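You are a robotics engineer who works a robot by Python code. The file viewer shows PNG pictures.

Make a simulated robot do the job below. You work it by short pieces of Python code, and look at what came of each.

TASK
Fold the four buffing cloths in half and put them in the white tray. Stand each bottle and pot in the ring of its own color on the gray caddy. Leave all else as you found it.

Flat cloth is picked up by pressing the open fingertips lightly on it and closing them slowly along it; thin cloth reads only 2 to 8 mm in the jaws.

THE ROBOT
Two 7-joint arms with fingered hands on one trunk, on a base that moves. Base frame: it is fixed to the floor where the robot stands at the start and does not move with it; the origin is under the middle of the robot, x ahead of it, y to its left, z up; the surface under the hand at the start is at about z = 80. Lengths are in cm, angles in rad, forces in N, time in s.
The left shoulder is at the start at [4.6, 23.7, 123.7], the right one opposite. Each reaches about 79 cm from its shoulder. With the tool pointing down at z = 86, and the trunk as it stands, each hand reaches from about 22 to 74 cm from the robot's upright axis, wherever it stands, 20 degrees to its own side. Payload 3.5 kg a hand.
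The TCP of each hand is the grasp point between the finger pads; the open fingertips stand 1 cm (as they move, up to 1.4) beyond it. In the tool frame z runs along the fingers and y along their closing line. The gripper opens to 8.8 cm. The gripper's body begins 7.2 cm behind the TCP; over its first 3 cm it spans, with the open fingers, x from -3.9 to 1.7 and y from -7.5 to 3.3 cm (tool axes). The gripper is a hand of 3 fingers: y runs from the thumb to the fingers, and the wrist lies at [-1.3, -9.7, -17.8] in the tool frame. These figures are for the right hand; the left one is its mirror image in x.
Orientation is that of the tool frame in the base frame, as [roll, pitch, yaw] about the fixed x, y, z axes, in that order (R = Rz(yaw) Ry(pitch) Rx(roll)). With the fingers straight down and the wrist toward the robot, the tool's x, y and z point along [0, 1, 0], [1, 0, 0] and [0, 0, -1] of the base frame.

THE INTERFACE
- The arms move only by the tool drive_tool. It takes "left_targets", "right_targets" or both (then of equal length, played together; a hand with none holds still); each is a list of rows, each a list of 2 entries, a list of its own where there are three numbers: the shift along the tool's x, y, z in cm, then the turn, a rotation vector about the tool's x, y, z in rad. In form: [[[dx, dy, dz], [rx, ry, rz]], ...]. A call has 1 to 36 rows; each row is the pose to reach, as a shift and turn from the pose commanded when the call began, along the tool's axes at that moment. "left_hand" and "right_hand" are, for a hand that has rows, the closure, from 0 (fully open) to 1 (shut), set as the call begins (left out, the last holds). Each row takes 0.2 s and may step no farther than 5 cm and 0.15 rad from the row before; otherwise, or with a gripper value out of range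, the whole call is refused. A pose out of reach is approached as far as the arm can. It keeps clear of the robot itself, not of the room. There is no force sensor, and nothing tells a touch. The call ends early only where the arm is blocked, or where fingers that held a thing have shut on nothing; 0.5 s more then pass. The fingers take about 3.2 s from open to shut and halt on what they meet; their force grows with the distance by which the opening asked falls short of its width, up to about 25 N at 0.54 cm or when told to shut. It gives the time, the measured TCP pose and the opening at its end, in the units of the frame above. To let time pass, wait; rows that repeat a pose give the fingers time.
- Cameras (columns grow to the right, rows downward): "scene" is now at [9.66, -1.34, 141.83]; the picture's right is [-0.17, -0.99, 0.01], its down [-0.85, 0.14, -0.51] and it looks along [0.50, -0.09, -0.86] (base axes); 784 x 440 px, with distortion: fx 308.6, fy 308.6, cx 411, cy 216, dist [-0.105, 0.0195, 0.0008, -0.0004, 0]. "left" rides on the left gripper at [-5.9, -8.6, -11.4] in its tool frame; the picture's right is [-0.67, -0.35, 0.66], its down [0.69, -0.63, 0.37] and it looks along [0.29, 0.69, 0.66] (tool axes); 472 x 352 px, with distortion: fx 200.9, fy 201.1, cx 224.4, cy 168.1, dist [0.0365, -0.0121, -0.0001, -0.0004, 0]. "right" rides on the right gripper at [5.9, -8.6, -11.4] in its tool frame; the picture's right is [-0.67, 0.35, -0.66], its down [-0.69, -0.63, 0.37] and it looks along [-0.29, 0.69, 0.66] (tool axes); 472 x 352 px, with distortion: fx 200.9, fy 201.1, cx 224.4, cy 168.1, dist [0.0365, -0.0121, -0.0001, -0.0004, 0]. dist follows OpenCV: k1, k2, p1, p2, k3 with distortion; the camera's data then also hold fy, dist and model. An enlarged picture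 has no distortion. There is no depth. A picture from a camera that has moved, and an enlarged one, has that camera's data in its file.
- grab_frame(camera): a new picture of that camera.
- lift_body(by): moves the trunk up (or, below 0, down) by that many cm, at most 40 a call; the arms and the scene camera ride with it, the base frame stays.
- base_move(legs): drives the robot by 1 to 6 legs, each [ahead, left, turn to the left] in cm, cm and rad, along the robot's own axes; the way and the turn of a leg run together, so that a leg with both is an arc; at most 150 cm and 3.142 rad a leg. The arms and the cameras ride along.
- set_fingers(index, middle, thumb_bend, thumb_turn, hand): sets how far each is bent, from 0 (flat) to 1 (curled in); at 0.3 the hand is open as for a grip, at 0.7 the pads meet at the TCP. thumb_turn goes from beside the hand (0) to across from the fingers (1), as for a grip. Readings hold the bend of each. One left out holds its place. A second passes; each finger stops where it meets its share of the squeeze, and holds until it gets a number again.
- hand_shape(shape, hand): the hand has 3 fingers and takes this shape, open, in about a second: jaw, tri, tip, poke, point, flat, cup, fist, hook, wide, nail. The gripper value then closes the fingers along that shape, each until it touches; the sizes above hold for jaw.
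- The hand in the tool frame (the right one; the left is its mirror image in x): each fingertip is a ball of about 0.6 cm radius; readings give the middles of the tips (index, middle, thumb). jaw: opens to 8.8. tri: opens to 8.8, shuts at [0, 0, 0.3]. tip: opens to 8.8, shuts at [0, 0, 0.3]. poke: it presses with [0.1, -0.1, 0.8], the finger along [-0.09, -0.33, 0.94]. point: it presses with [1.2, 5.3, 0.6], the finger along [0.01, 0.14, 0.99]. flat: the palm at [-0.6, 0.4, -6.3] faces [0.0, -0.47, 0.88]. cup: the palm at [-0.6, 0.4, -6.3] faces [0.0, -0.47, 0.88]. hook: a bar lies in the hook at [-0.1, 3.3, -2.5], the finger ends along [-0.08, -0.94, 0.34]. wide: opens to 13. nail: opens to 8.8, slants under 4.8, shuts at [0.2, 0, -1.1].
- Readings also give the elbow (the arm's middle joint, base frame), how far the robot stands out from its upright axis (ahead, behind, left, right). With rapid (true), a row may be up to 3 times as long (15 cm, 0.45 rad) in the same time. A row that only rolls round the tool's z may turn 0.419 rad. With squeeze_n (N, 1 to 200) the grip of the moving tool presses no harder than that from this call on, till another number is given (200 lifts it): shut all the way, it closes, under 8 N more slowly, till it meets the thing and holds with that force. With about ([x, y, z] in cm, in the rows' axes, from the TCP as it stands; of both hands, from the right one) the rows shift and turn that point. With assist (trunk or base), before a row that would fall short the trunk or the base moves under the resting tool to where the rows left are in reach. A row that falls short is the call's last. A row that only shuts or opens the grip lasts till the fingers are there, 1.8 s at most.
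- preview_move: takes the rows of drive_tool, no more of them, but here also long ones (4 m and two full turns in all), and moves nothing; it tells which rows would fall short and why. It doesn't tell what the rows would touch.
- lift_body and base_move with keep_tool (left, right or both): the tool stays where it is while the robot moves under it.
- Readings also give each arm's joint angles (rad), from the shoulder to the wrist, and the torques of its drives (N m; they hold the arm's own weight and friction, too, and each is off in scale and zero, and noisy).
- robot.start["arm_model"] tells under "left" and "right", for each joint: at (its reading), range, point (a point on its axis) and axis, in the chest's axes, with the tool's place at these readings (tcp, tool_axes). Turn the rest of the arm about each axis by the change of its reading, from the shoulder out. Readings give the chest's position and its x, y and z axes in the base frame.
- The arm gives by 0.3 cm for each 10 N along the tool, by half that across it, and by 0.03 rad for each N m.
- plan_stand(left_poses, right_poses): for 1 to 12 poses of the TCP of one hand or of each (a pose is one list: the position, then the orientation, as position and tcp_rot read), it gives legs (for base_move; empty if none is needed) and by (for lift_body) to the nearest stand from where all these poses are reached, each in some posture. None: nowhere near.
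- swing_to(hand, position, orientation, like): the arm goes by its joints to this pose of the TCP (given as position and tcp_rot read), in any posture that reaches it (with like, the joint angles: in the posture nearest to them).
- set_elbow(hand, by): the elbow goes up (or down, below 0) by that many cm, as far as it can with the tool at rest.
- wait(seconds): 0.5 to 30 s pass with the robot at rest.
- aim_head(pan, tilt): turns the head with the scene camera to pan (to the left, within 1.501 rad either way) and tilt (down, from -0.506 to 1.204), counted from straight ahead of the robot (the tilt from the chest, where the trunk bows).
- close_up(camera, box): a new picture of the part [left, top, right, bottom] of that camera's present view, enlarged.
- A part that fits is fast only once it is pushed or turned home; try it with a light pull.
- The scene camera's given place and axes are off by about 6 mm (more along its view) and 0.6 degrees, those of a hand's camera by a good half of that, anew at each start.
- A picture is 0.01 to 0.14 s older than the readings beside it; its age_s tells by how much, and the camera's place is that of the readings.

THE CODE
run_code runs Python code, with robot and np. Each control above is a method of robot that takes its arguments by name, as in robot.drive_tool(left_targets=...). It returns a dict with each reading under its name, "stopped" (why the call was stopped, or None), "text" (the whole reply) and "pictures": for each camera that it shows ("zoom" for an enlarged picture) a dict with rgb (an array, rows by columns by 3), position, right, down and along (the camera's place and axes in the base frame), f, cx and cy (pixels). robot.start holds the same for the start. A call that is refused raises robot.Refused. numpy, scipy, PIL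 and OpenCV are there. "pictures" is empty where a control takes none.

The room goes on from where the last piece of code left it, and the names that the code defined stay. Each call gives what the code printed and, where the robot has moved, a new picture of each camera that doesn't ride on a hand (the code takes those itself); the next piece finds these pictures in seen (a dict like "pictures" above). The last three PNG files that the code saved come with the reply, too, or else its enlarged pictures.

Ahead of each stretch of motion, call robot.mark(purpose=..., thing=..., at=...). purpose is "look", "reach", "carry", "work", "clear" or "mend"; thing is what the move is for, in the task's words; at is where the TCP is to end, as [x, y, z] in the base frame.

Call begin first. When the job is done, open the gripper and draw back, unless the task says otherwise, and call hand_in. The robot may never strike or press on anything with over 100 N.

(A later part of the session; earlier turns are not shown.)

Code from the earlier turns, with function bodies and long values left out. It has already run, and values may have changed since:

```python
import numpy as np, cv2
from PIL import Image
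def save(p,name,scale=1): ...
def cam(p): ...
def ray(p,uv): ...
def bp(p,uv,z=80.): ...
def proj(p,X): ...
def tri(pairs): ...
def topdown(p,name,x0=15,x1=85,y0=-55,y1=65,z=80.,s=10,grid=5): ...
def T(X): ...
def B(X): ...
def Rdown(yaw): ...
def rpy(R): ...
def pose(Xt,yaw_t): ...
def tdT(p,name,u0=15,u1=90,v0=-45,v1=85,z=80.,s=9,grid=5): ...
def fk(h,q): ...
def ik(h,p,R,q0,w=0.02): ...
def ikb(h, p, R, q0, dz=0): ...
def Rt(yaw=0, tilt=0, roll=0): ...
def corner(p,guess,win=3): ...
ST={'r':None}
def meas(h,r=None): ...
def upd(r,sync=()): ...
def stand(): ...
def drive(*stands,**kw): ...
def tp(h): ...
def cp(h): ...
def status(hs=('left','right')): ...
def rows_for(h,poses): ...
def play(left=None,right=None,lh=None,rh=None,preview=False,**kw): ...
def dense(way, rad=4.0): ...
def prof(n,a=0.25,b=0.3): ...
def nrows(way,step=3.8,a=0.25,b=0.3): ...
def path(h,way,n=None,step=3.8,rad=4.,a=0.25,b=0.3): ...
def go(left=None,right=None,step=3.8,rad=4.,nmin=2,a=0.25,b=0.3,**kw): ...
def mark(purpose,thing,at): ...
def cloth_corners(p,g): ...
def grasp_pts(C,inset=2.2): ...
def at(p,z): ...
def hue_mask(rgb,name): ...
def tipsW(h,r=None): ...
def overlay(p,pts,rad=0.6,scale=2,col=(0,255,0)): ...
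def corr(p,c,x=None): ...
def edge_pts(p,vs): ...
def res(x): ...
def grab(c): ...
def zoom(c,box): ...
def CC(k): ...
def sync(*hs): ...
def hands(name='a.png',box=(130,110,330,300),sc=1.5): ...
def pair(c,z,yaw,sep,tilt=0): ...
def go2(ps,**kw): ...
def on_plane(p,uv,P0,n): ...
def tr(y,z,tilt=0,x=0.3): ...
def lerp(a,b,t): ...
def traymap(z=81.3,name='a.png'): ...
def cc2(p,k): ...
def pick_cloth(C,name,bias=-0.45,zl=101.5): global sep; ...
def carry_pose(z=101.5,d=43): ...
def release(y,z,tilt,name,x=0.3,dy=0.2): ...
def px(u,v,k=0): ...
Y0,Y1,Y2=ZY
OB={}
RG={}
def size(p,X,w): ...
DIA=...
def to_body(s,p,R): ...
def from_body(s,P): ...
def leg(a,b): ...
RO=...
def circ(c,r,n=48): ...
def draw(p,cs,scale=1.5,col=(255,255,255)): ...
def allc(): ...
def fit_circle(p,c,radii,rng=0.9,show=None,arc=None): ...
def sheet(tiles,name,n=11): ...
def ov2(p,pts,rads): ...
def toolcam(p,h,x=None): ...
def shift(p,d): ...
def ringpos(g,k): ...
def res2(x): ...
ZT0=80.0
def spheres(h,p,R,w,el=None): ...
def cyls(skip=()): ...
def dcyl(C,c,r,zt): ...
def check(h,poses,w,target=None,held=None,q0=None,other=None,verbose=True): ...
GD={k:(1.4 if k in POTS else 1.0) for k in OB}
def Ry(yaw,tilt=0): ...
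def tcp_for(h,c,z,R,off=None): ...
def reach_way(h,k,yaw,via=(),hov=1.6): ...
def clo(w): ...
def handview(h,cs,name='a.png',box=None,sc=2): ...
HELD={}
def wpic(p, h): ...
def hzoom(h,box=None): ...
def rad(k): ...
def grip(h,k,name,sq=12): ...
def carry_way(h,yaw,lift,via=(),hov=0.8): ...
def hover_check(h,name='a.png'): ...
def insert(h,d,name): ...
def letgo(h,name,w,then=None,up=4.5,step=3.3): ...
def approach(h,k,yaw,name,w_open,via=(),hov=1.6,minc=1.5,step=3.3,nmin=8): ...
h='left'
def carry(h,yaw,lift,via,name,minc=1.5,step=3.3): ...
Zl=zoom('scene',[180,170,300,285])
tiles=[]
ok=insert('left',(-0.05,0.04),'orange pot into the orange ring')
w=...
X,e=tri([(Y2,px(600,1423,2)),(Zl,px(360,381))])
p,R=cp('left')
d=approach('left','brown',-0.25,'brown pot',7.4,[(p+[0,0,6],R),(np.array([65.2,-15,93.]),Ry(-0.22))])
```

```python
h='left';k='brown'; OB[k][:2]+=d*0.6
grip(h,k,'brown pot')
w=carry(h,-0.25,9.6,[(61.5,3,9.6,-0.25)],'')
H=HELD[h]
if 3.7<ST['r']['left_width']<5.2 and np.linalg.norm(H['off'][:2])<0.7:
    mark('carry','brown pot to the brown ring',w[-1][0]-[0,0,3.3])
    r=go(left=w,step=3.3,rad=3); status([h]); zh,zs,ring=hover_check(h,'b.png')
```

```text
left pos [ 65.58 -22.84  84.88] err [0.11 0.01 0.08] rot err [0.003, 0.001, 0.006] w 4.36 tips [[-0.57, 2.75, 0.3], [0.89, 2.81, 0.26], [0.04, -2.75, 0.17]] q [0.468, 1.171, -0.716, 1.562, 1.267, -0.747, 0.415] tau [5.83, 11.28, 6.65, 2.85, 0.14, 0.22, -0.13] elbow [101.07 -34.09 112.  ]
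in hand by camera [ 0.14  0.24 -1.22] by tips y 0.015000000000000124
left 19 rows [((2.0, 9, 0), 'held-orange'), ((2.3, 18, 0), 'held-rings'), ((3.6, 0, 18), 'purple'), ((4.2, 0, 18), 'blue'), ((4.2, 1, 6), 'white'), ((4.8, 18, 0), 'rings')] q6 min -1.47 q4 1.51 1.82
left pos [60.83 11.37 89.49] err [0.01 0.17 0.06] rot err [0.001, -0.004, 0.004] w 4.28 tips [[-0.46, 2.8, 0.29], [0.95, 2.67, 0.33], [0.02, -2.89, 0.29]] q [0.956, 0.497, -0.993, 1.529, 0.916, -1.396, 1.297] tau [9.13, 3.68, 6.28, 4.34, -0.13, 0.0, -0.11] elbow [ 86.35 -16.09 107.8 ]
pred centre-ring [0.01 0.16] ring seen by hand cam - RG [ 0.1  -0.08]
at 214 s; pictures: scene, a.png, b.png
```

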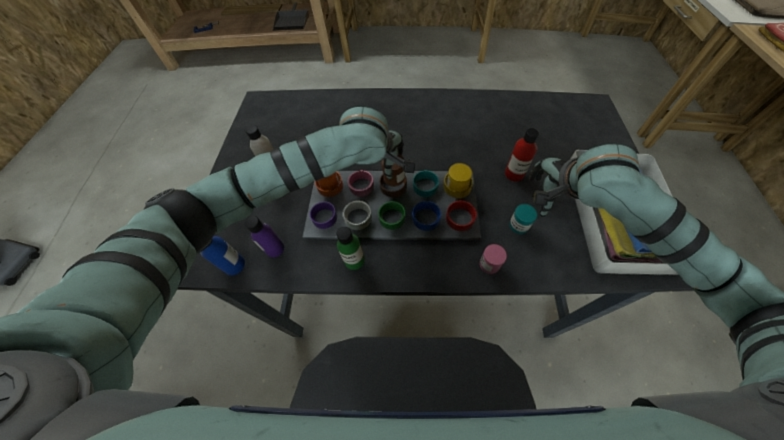

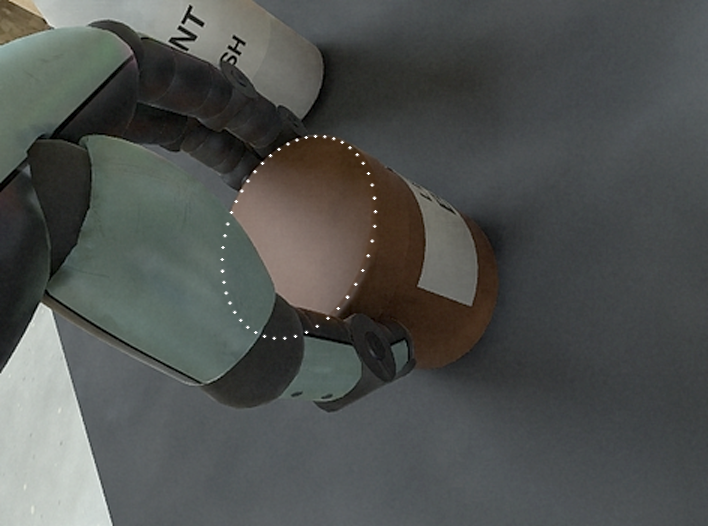

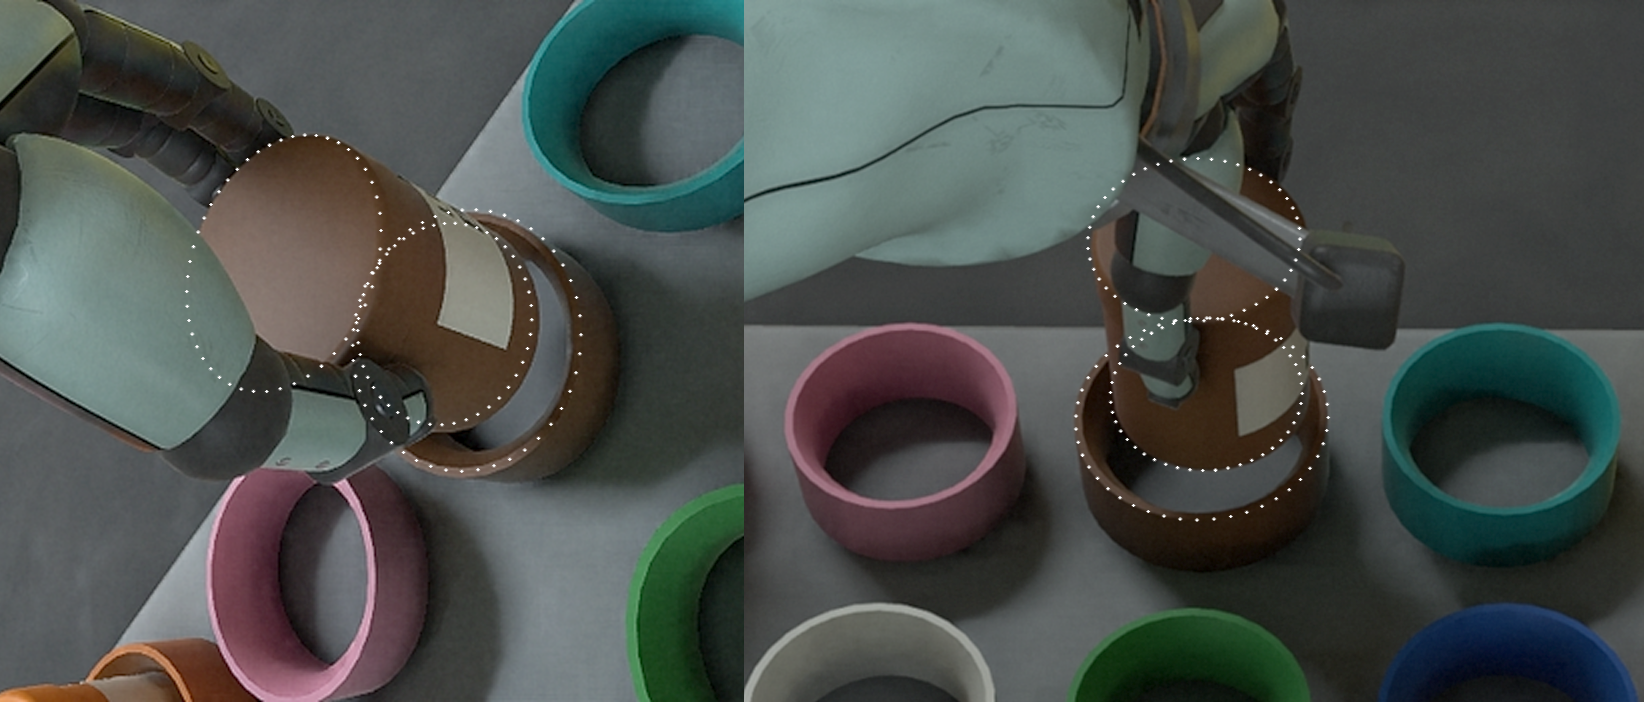

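```python
ok=insert('left',(0.05,-0.25),'brown pot into the brown ring'); print(ok)
if ok:
    letgo('left','brown pot',7.2)
    p,R=cp('left'); w=[(p+[0,0,6.5],R),(np.array([56,-12,99.5]),Ry(0)),(at(OB['white'],100),Ry(0.1))]
    check('left',path('left',w),7.2); go(left=w,step=3.5,rad=3); status(['left'])
    sync('right'); d=approach('right','teal',0,'teal pot',7.2,nmin=3,hov=1.6) if False else None
    z=hzoom('right',(130,130,300,320)); o=fit_circle(z,OB['teal']-[0,0,.1],[rad('teal')],rng=0.7); print(o-OB['teal']); Image.fromarray(draw(z,[(o,rad('teal'))],1.5)).save('a.png')
    save(zoom('scene',[295,150,545,280]),'b.png',1.5)
```

```text
left pos [60.81 11.1  86.05] err [-0.07 -0.02  0.02] rot err [0.0, 0.002, 0.002] w 4.27 tips [[-0.46, 2.8, 0.29], [0.88, 2.81, 0.31], [0.02, -2.8, 0.3]] q [0.915, 0.471, -1.018, 1.457, 0.836, -1.297, 1.262] tau [8.94, 2.49, 5.6, 4.44, 0.19, -0.02, -0.14] elbow [ 87.16 -15.65 106.5 ]
True
opened to 7.42
left 14 rows [((0.8, 0, 0), 'brown'), ((2.3, 0, 0), 'rings'), ((4.9, 11, 1), 'white'), ((7.6, 5, 2), 'orange'), ((8.0, 0, 21), 'green'), ((9.0, 0, 26), 'blue')] q6 min -1.47 q4 1.37 1.63
left pos [ 54.09 -20.8  100.01] err [-0.01 -0.2   0.01] rot err [0.003, -0.003, -0.005] w 7.42 tips [[-0.47, 4.17, 0.42], [0.91, 4.18, 0.43], [-0.02, -4.28, 0.3]] q [0.918, 1.042, -0.684, 1.379, 1.319, -1.304, 0.923] tau [8.45, 9.11, 6.65, 3.03, -0.08, 0.05, -0.11] elbow [ 91.46 -29.7  116.  ]
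[ 0.   0.  -0.1]
at 222 s; pictures: scene, a.png, b.png
```

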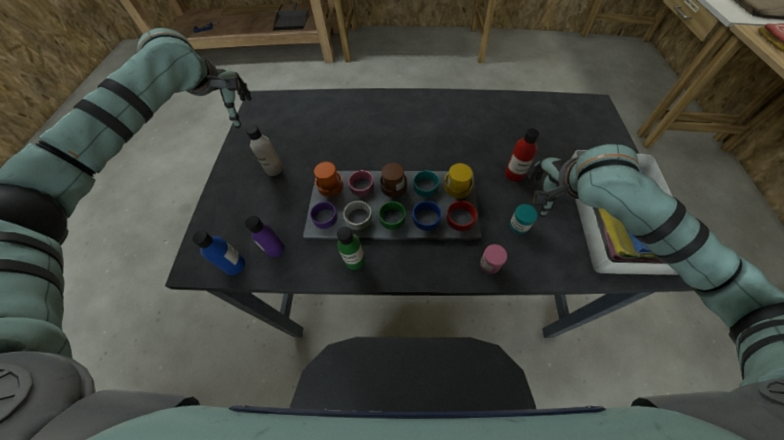

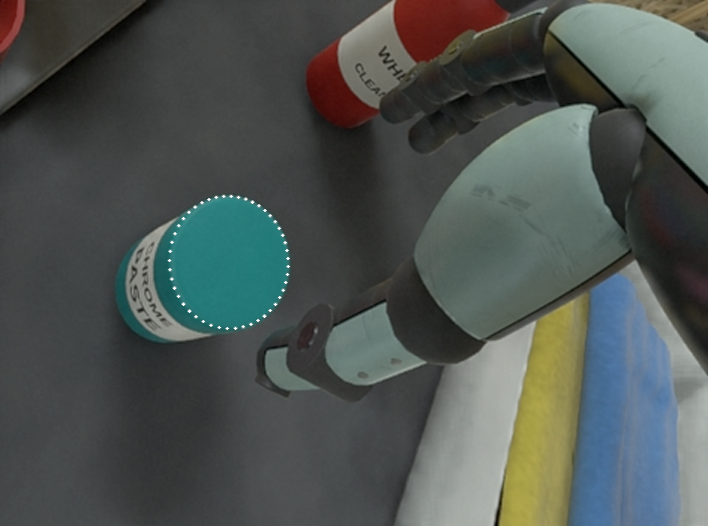

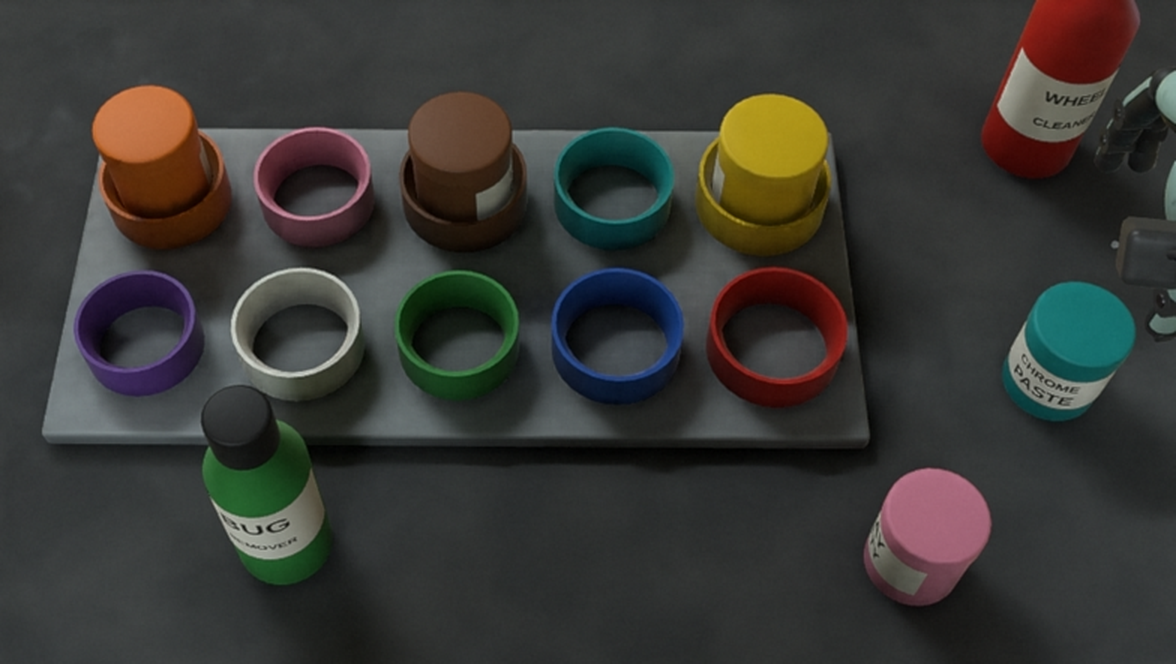

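```python
def lidcol(h,k):
    z=hzoom(h); uv=proj(z,B(circ(OB[k],rad(k)*0.5,12))).astype(int); c=np.median(z['rgb'][uv[:,1],uv[:,0]],axis=0); hsv=cv2.cvtColor(np.uint8([[c]]),cv2.COLOR_RGB2HSV)[0,0]; print('lid colour',c,hsv); return hsv
h='right';k='teal'; R=Ry(0); P=tcp_for(h,OB[k],OB[k][2]+1.6,R)
mark('reach','teal pot',at(OB[k],OB[k][2]-GD[k]))
go(right=[(P,R)],step=2.5); z=hzoom(h); d=(fit_circle(z,OB[k]-[0,0,.1],[rad(k)],rng=0.7)-OB[k])[:2]; print(d)
if np.linalg.norm(d)<0.35 and lidcol(h,k)[1]>120:
    OB[k][:2]+=d*0.6; grip(h,k,'teal pot')
    w=carry(h,0.1,9.2,[],'')
```

```text
[ 0.02 -0.06]
lid colour [18.  94.5 94.5] [ 90 206  94]
right pos [70.65 40.29 84.38] err [ 0.01 -0.   -0.07] rot err [0.002, -0.002, 0.002] w 3.97 tips [[0.5, 2.48, 0.29], [-0.96, 2.51, 0.29], [0.01, -2.73, 0.21]] q [0.305, 0.819, -0.588, 1.97, 0.737, -1.405, 1.26] tau [8.2, 6.05, 5.23, 3.52, -0.27, 0.14, 0.07] elbow [102.31  60.32 102.5 ]
in hand by camera [-0.2   0.01 -1.27] by tips y -0.11749999999999994
right 15 rows [((1.0, 10, 0), 'held-yellow'), ((2.1, 14, 0), 'held-rings'), ((2.7, 14, 0), 'held-brown'), ((4.3, 14, 2), 'rings'), ((4.4, 14, 0), 'brown'), ((4.7, 9, 1), 'yellow')] q6 min -1.78 q4 1.43 2.1
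at 226 s; pictures: scene, a.png
```

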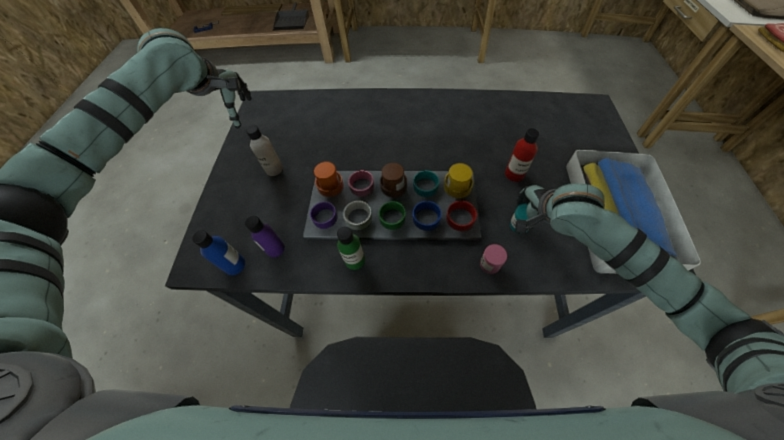

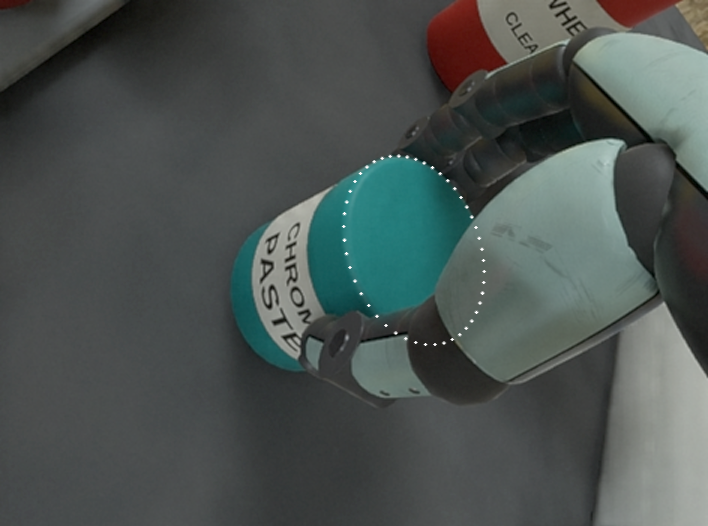

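```python
w=carry(h,0.1,6.3,[(68.5,21.5,6.3,0.05)],'')
mark('carry','teal pot to the teal ring',w[-1][0]-[0,0,3.3])
r=go(right=w,step=3.3,rad=3); status([h]); zh,zs,ring=hover_check(h,'b.png')
```

```text
right 14 rows [((2.1, 13, 0), 'held-rings'), ((2.6, 10, 0), 'held-yellow'), ((2.7, 13, 0), 'held-brown'), ((3.7, 7, 1), 'yellow'), ((4.3, 13, 2), 'rings'), ((4.4, 13, 0), 'brown')] q6 min -1.88 q4 1.43 2.07
right pos [60.5  18.65 88.92] err [-0.07 -0.07 -0.01] rot err [0.003, -0.0, -0.005] w 3.9 tips [[0.51, 2.37, 0.34], [-0.91, 2.46, 0.26], [0.03, -2.8, 0.23]] q [0.84, 0.298, -0.789, 1.464, 0.745, -1.6, 1.361] tau [13.49, 1.9, 4.59, 3.51, -0.36, 0.17, 0.04] elbow [ 88.11  43.27 103.6 ]
pred centre-ring [-0.07 -0.08] ring seen by hand cam - RG [ 0.12 -0.14]
at 229 s; pictures: scene, b.png
```

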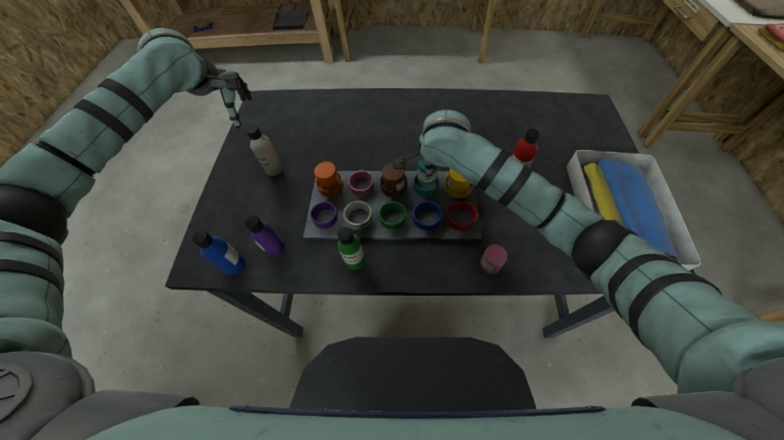

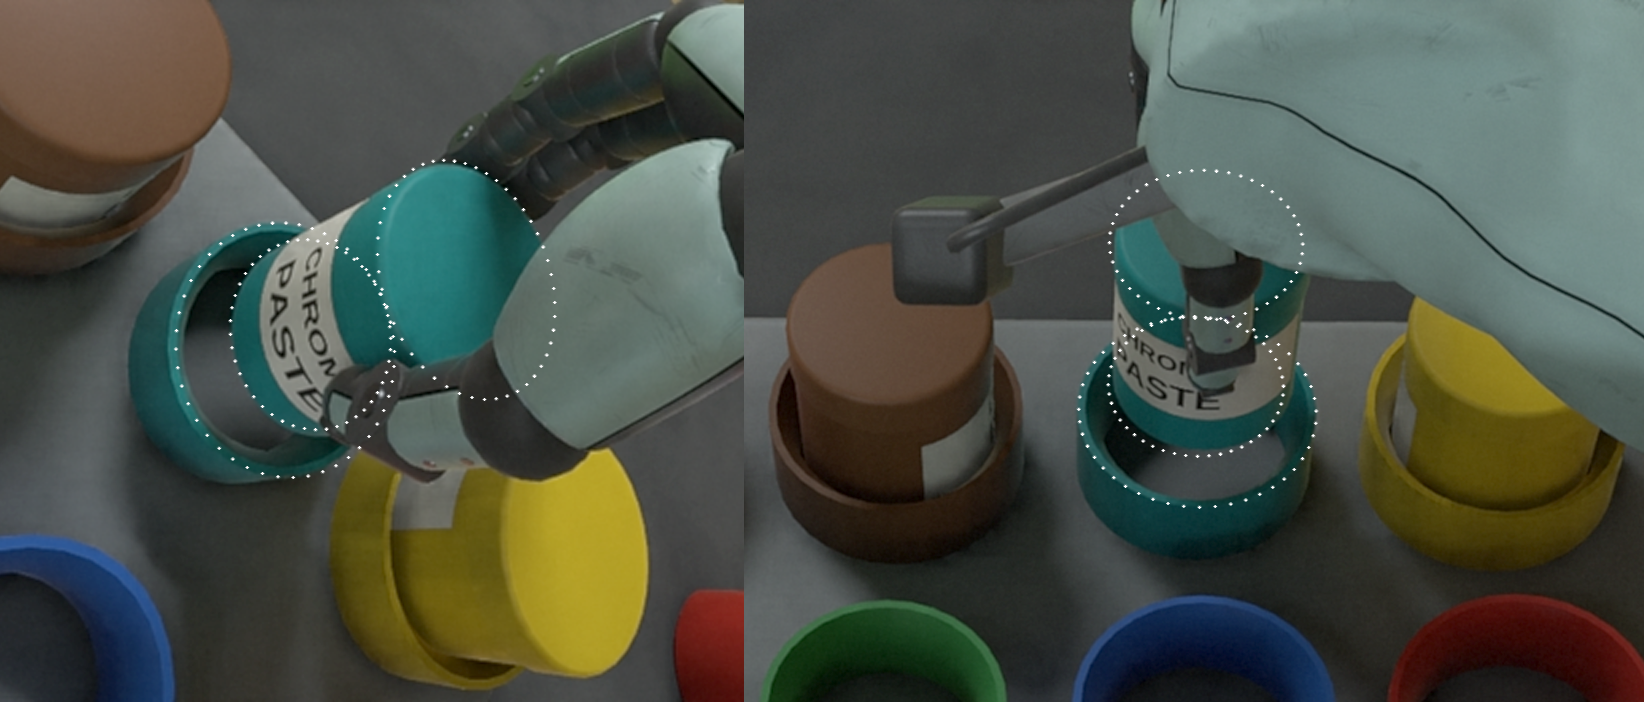

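```python
ok=insert('right',(0.2,-0.12),'teal pot into the teal ring'); print(ok)
if ok:
    letgo('right','teal pot',6.8)
    p,R=cp('right'); OB['pink'][:2]+=[-0.02,0.03]
    d=approach('right','pink',0.3,'pink pot',6.9,[(p+[0,0,6.5],R)])
```

```text
right pos [60.72 18.56 85.56] err [0.02 0.03 0.03] rot err [0.0, 0.0, -0.0] w 3.9 tips [[0.51, 2.37, 0.34], [-0.91, 2.46, 0.26], [0.03, -2.8, 0.23]] q [0.822, 0.295, -0.848, 1.396, 0.681, -1.484, 1.356] tau [13.12, 2.13, 4.44, 2.69, -0.17, 0.12, 0.05] elbow [ 88.55  43.19 103.1 ]
True
opened to 6.62
right 15 rows [((1.0, 0, 1), 'teal'), ((1.0, 14, 11), 'pink*'), ((1.8, 0, 1), 'rings'), ((3.8, 5, 1), 'yellow'), ((4.2, 0, 3), 'brown'), ((10.6, 0, 18), 'green')] q6 min -1.79 q4 1.37 2.36
right pos [80.31 32.51 87.12] err [ 0.02  0.14 -0.1 ] rot err [-0.003, 0.001, 0.002] w 6.75 tips [[0.62, 3.99, 0.36], [-1.09, 4.06, 0.29], [0.0, -4.1, 0.18]] q [0.237, 0.85, -0.726, 2.32, 0.724, -1.517, 1.253] tau [6.1, 4.71, 4.17, 3.37, -0.16, 0.16, 0.09] elbow [104.52  60.97 102.3 ]
seen - planned [ 0.1  -0.08]
at 236 s; pictures: scene, a.png
```

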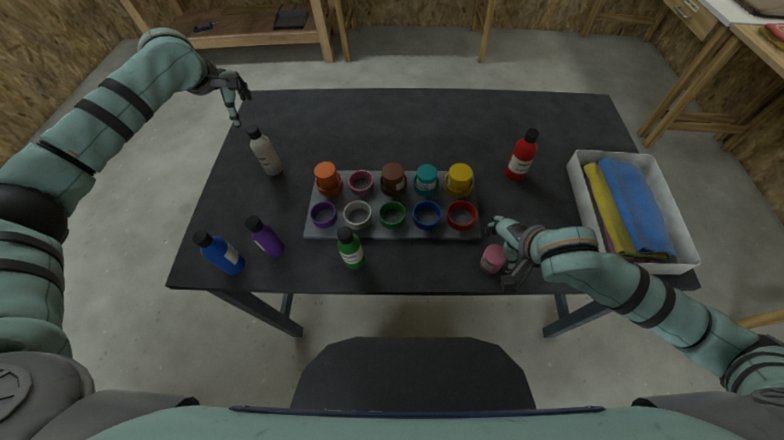

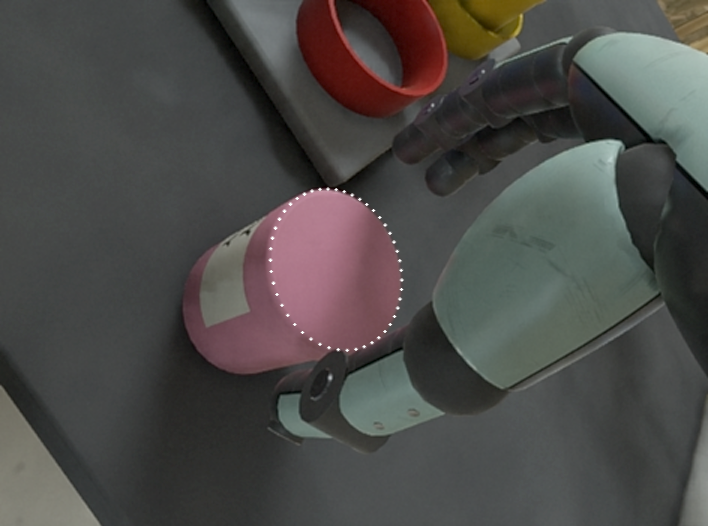

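```python
h='right';k='pink'; OB[k][:2]+=d*0.6
grip(h,k,'pink pot')
w=carry(h,0.35,6.5,[(69.5,14,6.5,0.35),(68,4.5,6.5,0.35)],'')
go(right=w,step=3.3,rad=3,preview=True)
```

```text
right pos [80.34 32.47 84.24] err [-0.02  0.14 -0.08] rot err [-0.003, 0.001, 0.002] w 3.76 tips [[0.52, 2.44, 0.29], [-0.97, 2.33, 0.36], [-0.05, -2.64, 0.14]] q [0.204, 0.827, -0.761, 2.246, 0.628, -1.414, 1.21] tau [5.91, 5.03, 4.03, 3.54, -0.27, 0.17, 0.08] elbow [105.48  60.52 101.5 ]
in hand by camera [ 0.17  0.06 -1.28] by tips y -0.12750000000000017
right 19 rows [((2.3, 18, 0), 'held-rings'), ((2.8, 15, 0), 'held-brown'), ((3.3, 18, 0), 'held-orange'), ((3.7, 11, 1), 'brown'), ((4.0, 18, 0), 'orange'), ((4.1, 18, 2), 'rings')] q6 min -1.79 q4 0.94 2.35
every row is in reach
right fingertips at the last pose, as now bent (base frame): [[56.7, -14.2, 88.5], [56.8, -12.6, 88.5], [61.8, -13.3, 88.6]]
at 239 s; pictures: scene, a.png
```

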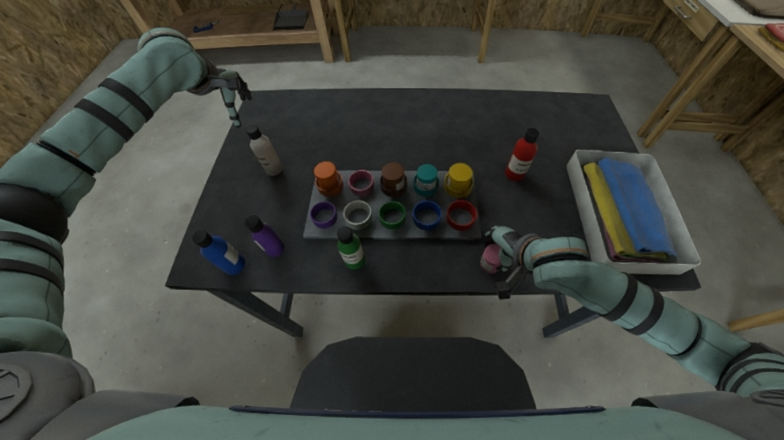

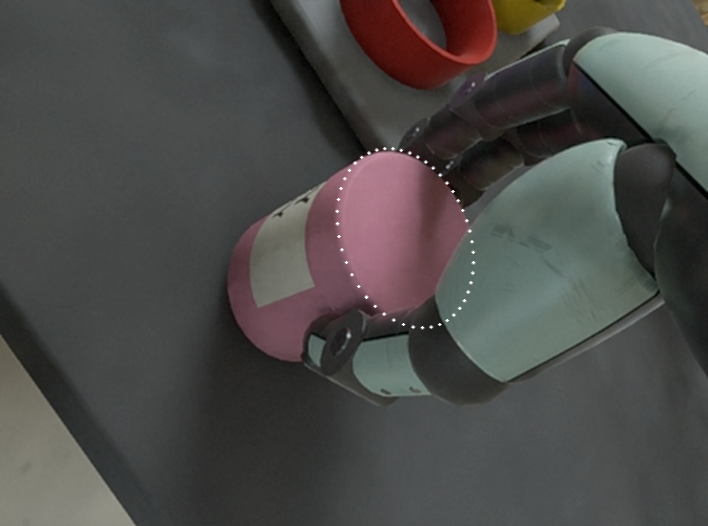

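```python
HELD[h]['off'][:2]=[0.0,-0.03]
w=carry_way(h,0.35,6.5,[(69.5,14,6.5,0.35),(68,4.5,6.5,0.35)])
mark('carry','pink pot to the pink ring',w[-1][0]-[0,0,3.3])
r=go(right=w,step=3.3,rad=3); status([h]); zh,zs,ring=hover_check(h,'b.png')
```

```text
right pos [60.52  3.41 88.81] err [-0.    0.12  0.02] rot err [-0.006, 0.002, 0.001] w 3.69 tips [[0.54, 2.33, 0.34], [-0.92, 2.31, 0.26], [0.05, -2.7, 0.17]] q [1.075, -0.03, -0.888, 0.998, 0.712, -1.312, 1.14] tau [14.17, 0.0, 4.3, 3.41, -0.24, 0.23, 0.09] elbow [ 86.09  31.64 107.7 ]
pred centre-ring [-0.    0.13] ring seen by hand cam - RG [ 0.2  -0.06]
at 244 s; pictures: scene, b.png
```

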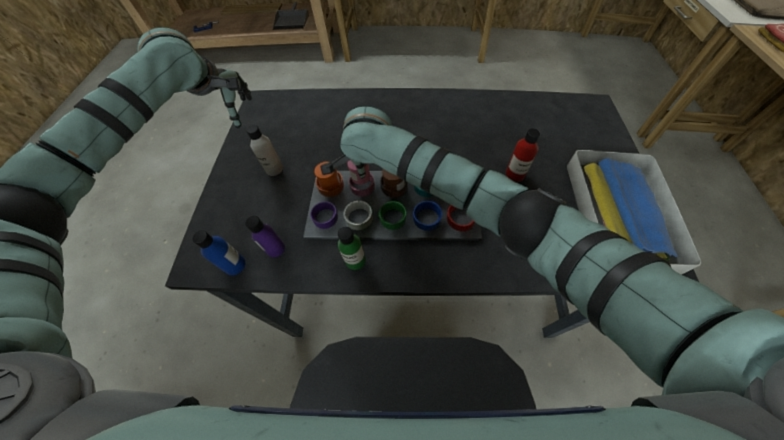

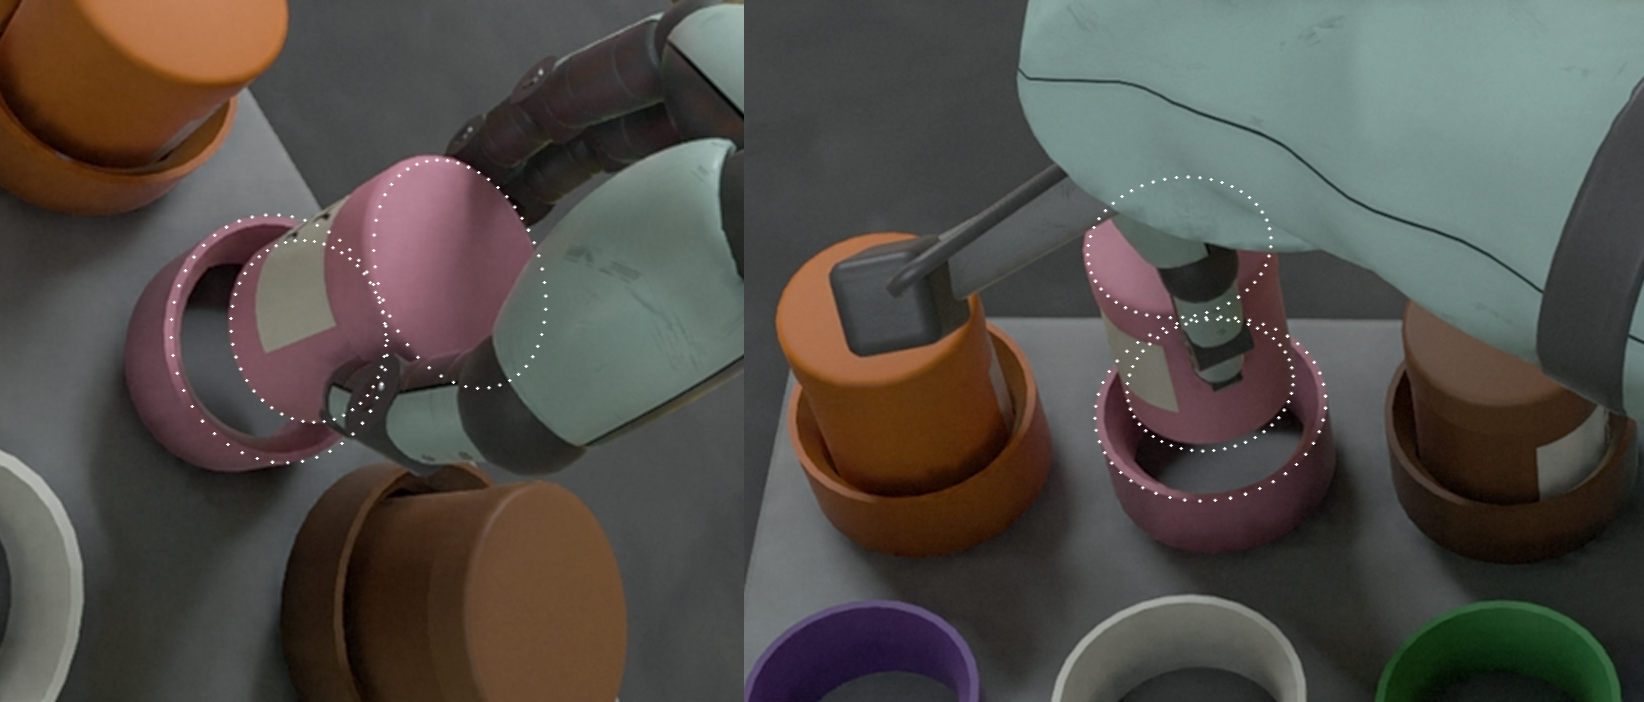

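```python
ok=insert('right',(0.2,-0.15),'pink pot into the pink ring'); print(ok)
if ok:
    letgo('right','pink pot',6.5)
    p,R=cp('right'); OB['green'][:2]+=[-0.05,-0.02]
    d=approach('right','green',0.55,'green bottle',5.6,[(p+[0,0,6.5],R),(np.array([68,3.3,98.]),Ry(0.45))])
```

```text
right pos [60.8   3.28 85.44] err [0.08 0.01 0.05] rot err [0.002, 0.001, -0.0] w 3.69 tips [[0.54, 2.33, 0.34], [-0.92, 2.31, 0.26], [0.05, -2.7, 0.17]] q [1.126, -0.016, -1.084, 0.902, 0.761, -1.154, 1.203] tau [13.62, -0.02, 4.31, 2.55, -0.07, 0.25, 0.03] elbow [ 85.61  31.5  108.6 ]
True
opened to 6.54
right 14 rows [((0.5, 0, 0), 'pink'), ((1.3, 12, 2), 'green*'), ((1.5, 0, 1), 'rings'), ((3.3, 0, 3), 'orange'), ((4.0, 0, 12), 'brown'), ((11.4, 0, 12), 'teal')] q6 min -1.98 q4 0.86 1.86
right pos [79.68  3.23 94.66] err [0.13 0.02 0.08] rot err [0.004, -0.002, 0.0] w 5.65 tips [[0.47, 3.45, 0.39], [-0.83, 3.53, 0.31], [-0.06, -3.37, 0.3]] q [0.972, 0.14, -1.127, 1.869, 0.993, -1.936, 1.66] tau [10.87, -0.58, 5.31, 2.56, -0.29, 0.03, 0.04] elbow [ 86.65  37.22 105.1 ]
seen - planned [ 0.36 -0.02]
at 250 s; pictures: scene, a.png
```

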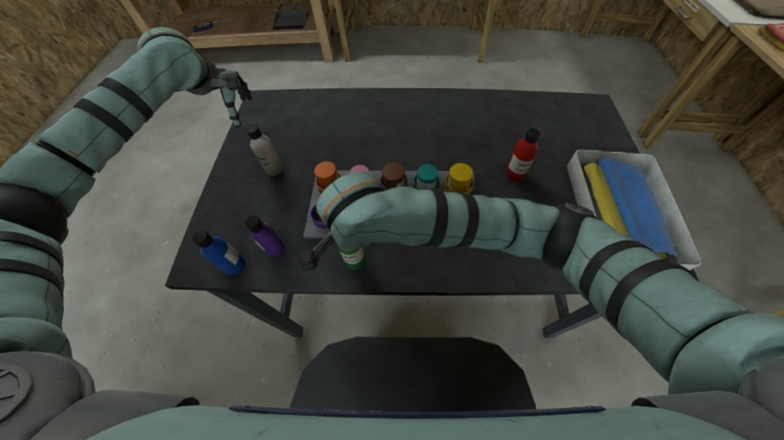

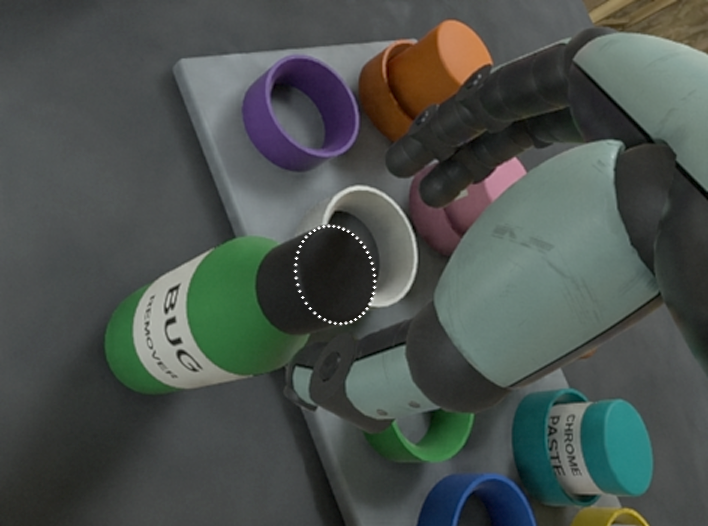

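```python
h='right';k='green'; OB[k][:2]+=d*0.65
grip(h,k,'green bottle',sq=15)
z=hzoom(h,(70,130,280,330)); p,R=tp(h)
Image.fromarray(draw(z,[(OB[k]-[0,0,.1],1.33),(at(OB[k],80.15),DIA[k]/2-0.05)],2)).save('b.png')
w=carry(h,0.45,5.8,[],'')
```

```text
right pos [79.85  3.25 91.99] err [0.07 0.05 0.01] rot err [0.004, -0.002, 0.0] w 1.93 tips [[0.48, 1.38, 0.33], [-0.94, 1.55, 0.32], [-0.04, -1.77, 0.22]] q [0.937, 0.147, -1.176, 1.836, 0.909, -1.85, 1.63] tau [11.11, -1.04, 5.51, 3.04, -0.35, 0.03, 0.05] elbow [ 87.36  37.64 104.2 ]
in hand by camera [-0.11 -0.09 -0.89] by tips y -0.15250000000000008
right 8 rows [((2.3, 4, 0), 'held-rings'), ((4.2, 7, 0), 'held-brown'), ((7.3, 6, 0), 'held-pink'), ((7.4, 7, 0), 'held-teal'), ((9.2, 7, 1), 'brown'), ((9.8, 0, 1), 'rings')] q6 min -1.98 q4 1.77 1.88
at 253 s; pictures: scene, a.png, b.png
```

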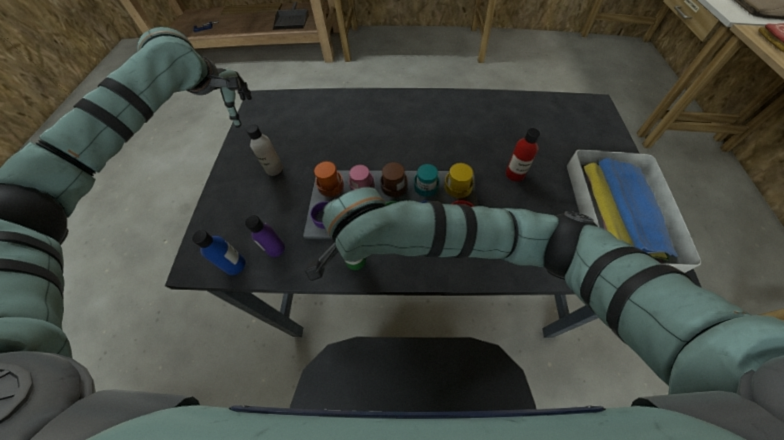

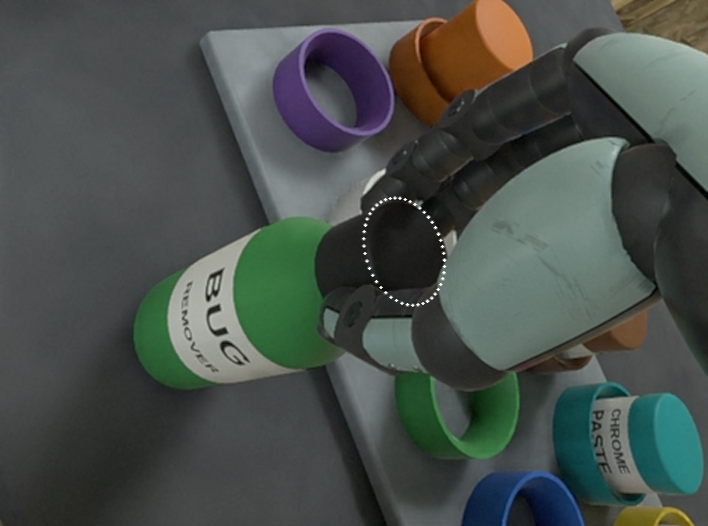

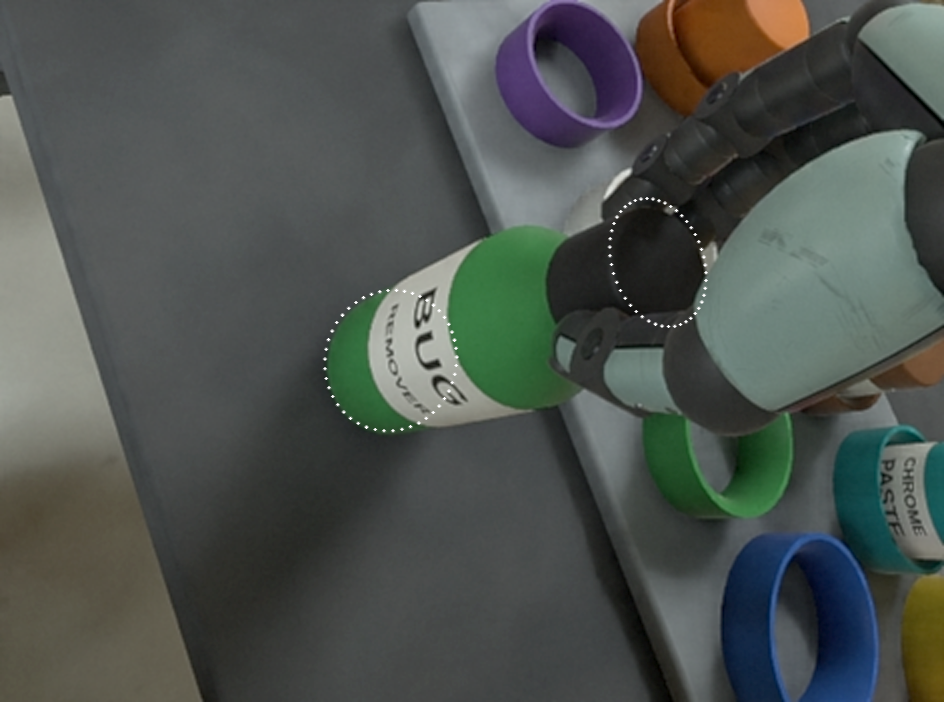

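```python
def hover_b(h,name='a.png'):
    H=HELD[h]; k=H['k']; p,R=tp(h); dz=p[2]-H['zg']
    top=at(p+R@H['off'],OB[k][2]-0.1+dz); bot=at(top,ZT0+dz+0.2)
    c=proj(grab(h),B(bot)); zh=hzoom(h,[int(v) for v in (c[0]-55,c[1]-45,c[0]+55,c[1]+45)])
    ring=fit_circle(zh,RG[k],[RO[k]/2-0.02,RO[k]/2-0.27],rng=0.6)
    print('pred centre-ring',(top-RG[k])[:2],'ring seen by hand cam - RG',(ring-RG[k])[:2])
    c=proj(grab('scene'),B(bot)); zs=zoom('scene',[c[0]-45,c[1]-36,c[0]+45,c[1]+36])
    ims=[]
    for z in (zh,zs):
        t=tdT(z,None,u0=RG[k][0]-5,u1=RG[k][0]+5,v0=RG[k][1]-5,v1=RG[k][1]+5,z=bot[2],s=60,grid=0); t=np.clip(255*(t/255.)**0.65,0,255).astype(np.uint8)
        def dots(P,col):
            for X in P: cv2.circle(t,(int(round((RG[k][1]+5-X[1])*60)),int(round((RG[k][0]+5-X[0])*60))),2,col,-1)
        dots(circ(bot,DIA[k]/2-0.04),(255,255,255)); dots(T(bp(z,proj(z,B(circ(RG[k],RO[k]/2))),bot[2])),(255,255,0))
        ims.append(t)
    Image.fromarray(np.hstack(ims)).save(name); return zh,zs,ring
mark('carry','green bottle to the green ring',w[-1][0]-[0,0,3.3])
r=go(right=w,step=2.3,rad=3); status([h]); zh,zs,ring=hover_b(h,'a.png')
Image.fromarray(draw(hzoom(h,(70,130,280,330)),[],2)).save('b.png')
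```

```text
right pos [69.58 11.02 96.62] err [0.07 0.03 0.08] rot err [0.003, 0.002, 0.003] w 1.93 tips [[0.48, 1.38, 0.33], [-0.83, 1.48, 0.32], [0.04, -1.88, 0.17]] q [0.984, 0.346, -0.942, 1.806, 1.052, -1.792, 1.438] tau [13.31, 1.42, 6.31, 2.5, -0.44, 0.18, 0.06] elbow [ 85.42  43.22 107.1 ]
pred centre-ring [0.07 0.03] ring seen by hand cam - RG [ 0.08 -0.04]
at 256 s; pictures: scene, a.png, b.png
```

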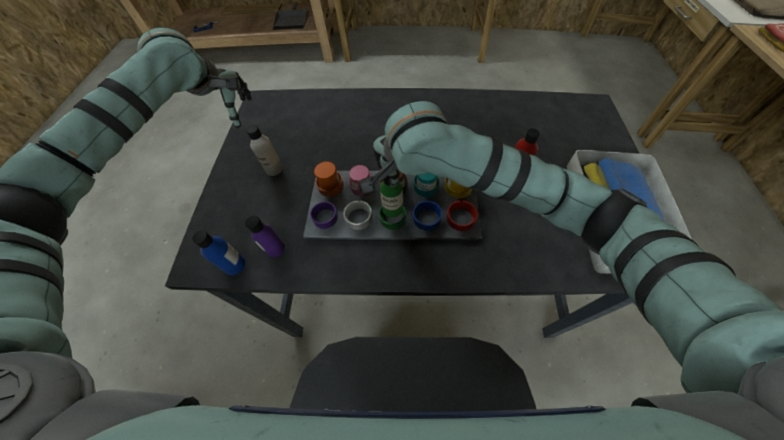

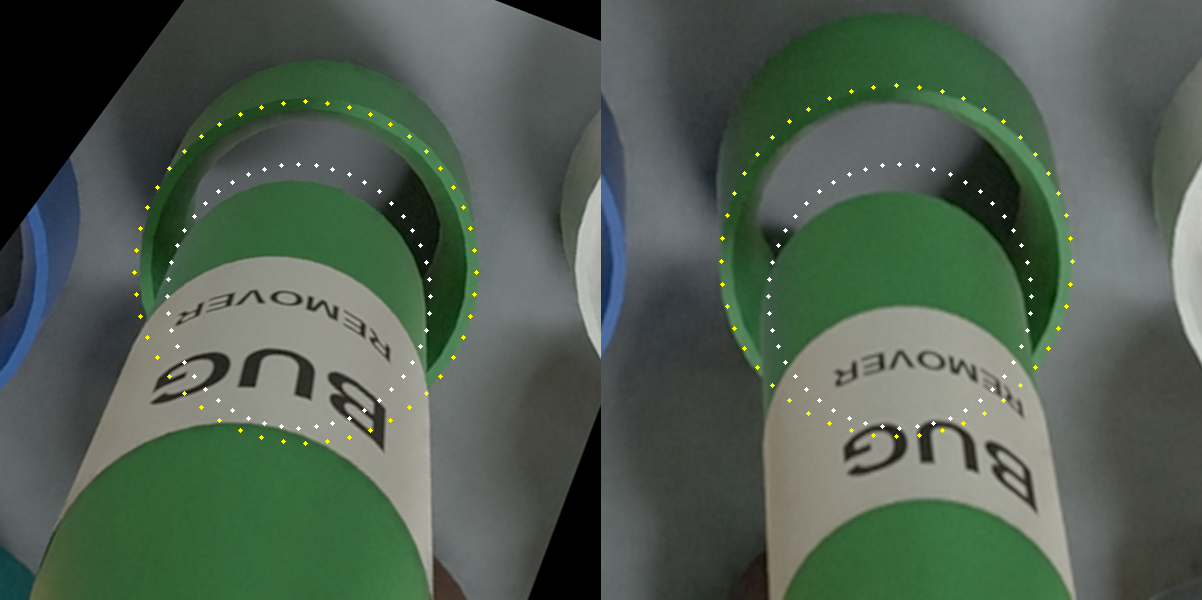

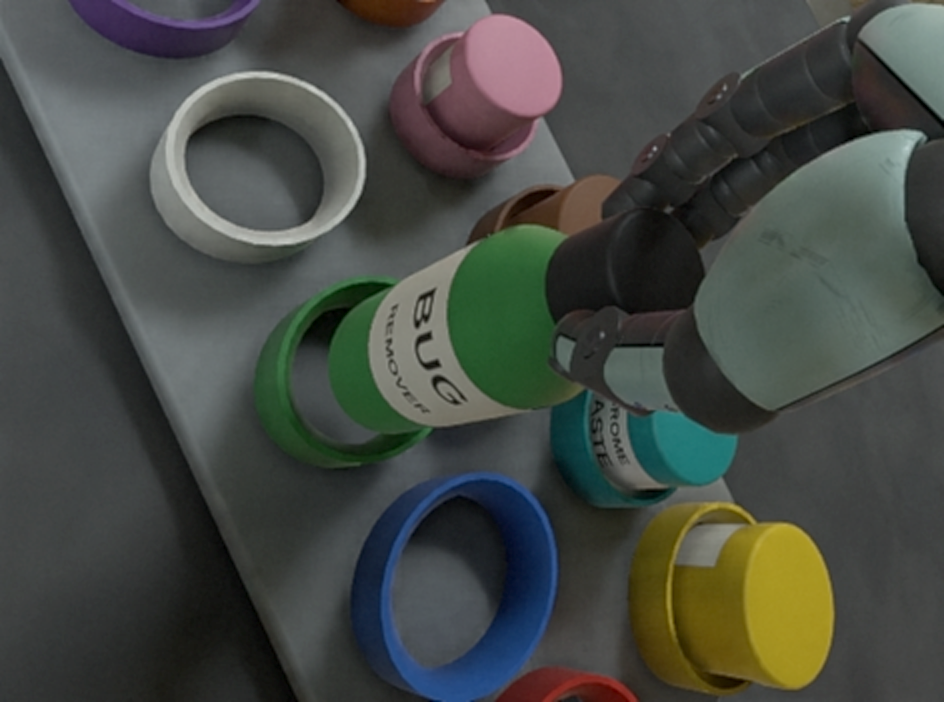

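```python
ok=insert('right',(0.22,-0.13),'green bottle into the green ring'); print(ok)
Image.fromarray(draw(hzoom(h,(70,130,280,330)),[],2)).save('b.png')
if ok:
    letgo('right','green bottle',5.2)
    p,R=cp('right')
    d=approach('right','red',0.0,'red bottle',5.6,[(p+[0,0,5.5],R)])
```

```text
right pos [69.81 10.89 93.16] err [ 0.01 -0.    0.02] rot err [-0.001, 0.001, 0.0] w 1.93 tips [[0.48, 1.38, 0.33], [-0.83, 1.48, 0.32], [0.04, -1.88, 0.17]] q [0.932, 0.335, -0.99, 1.766, 0.949, -1.695, 1.4] tau [12.6, 0.72, 5.29, 2.35, -0.08, 0.0, 0.04] elbow [ 86.44  43.31 105.6 ]
True
opened to 5.26
right 18 rows [((1.3, 0, 1), 'green'), ((1.3, 16, 2), 'red*'), ((6.4, 0, 1), 'brown'), ((8.6, 0, 0), 'pink'), ((9.2, 0, 0), 'rings'), ((9.9, 0, 1), 'teal')] q6 min -1.82 q4 1.47 1.84
right pos [55.5  41.73 96.46] err [ 0.    0.   -0.11] rot err [-0.004, -0.002, 0.0] w 5.61 tips [[0.55, 3.26, 0.41], [-1.01, 3.42, 0.35], [0.02, -3.41, 0.26]] q [0.822, 0.815, -0.592, 1.539, 1.126, -1.471, 1.073] tau [14.15, 6.78, 5.83, 2.13, -0.21, 0.16, 0.09] elbow [ 90.02  57.47 110.2 ]
seen - planned [ 0.1  -0.04]
at 264 s; pictures: scene, b.png, a.png
```

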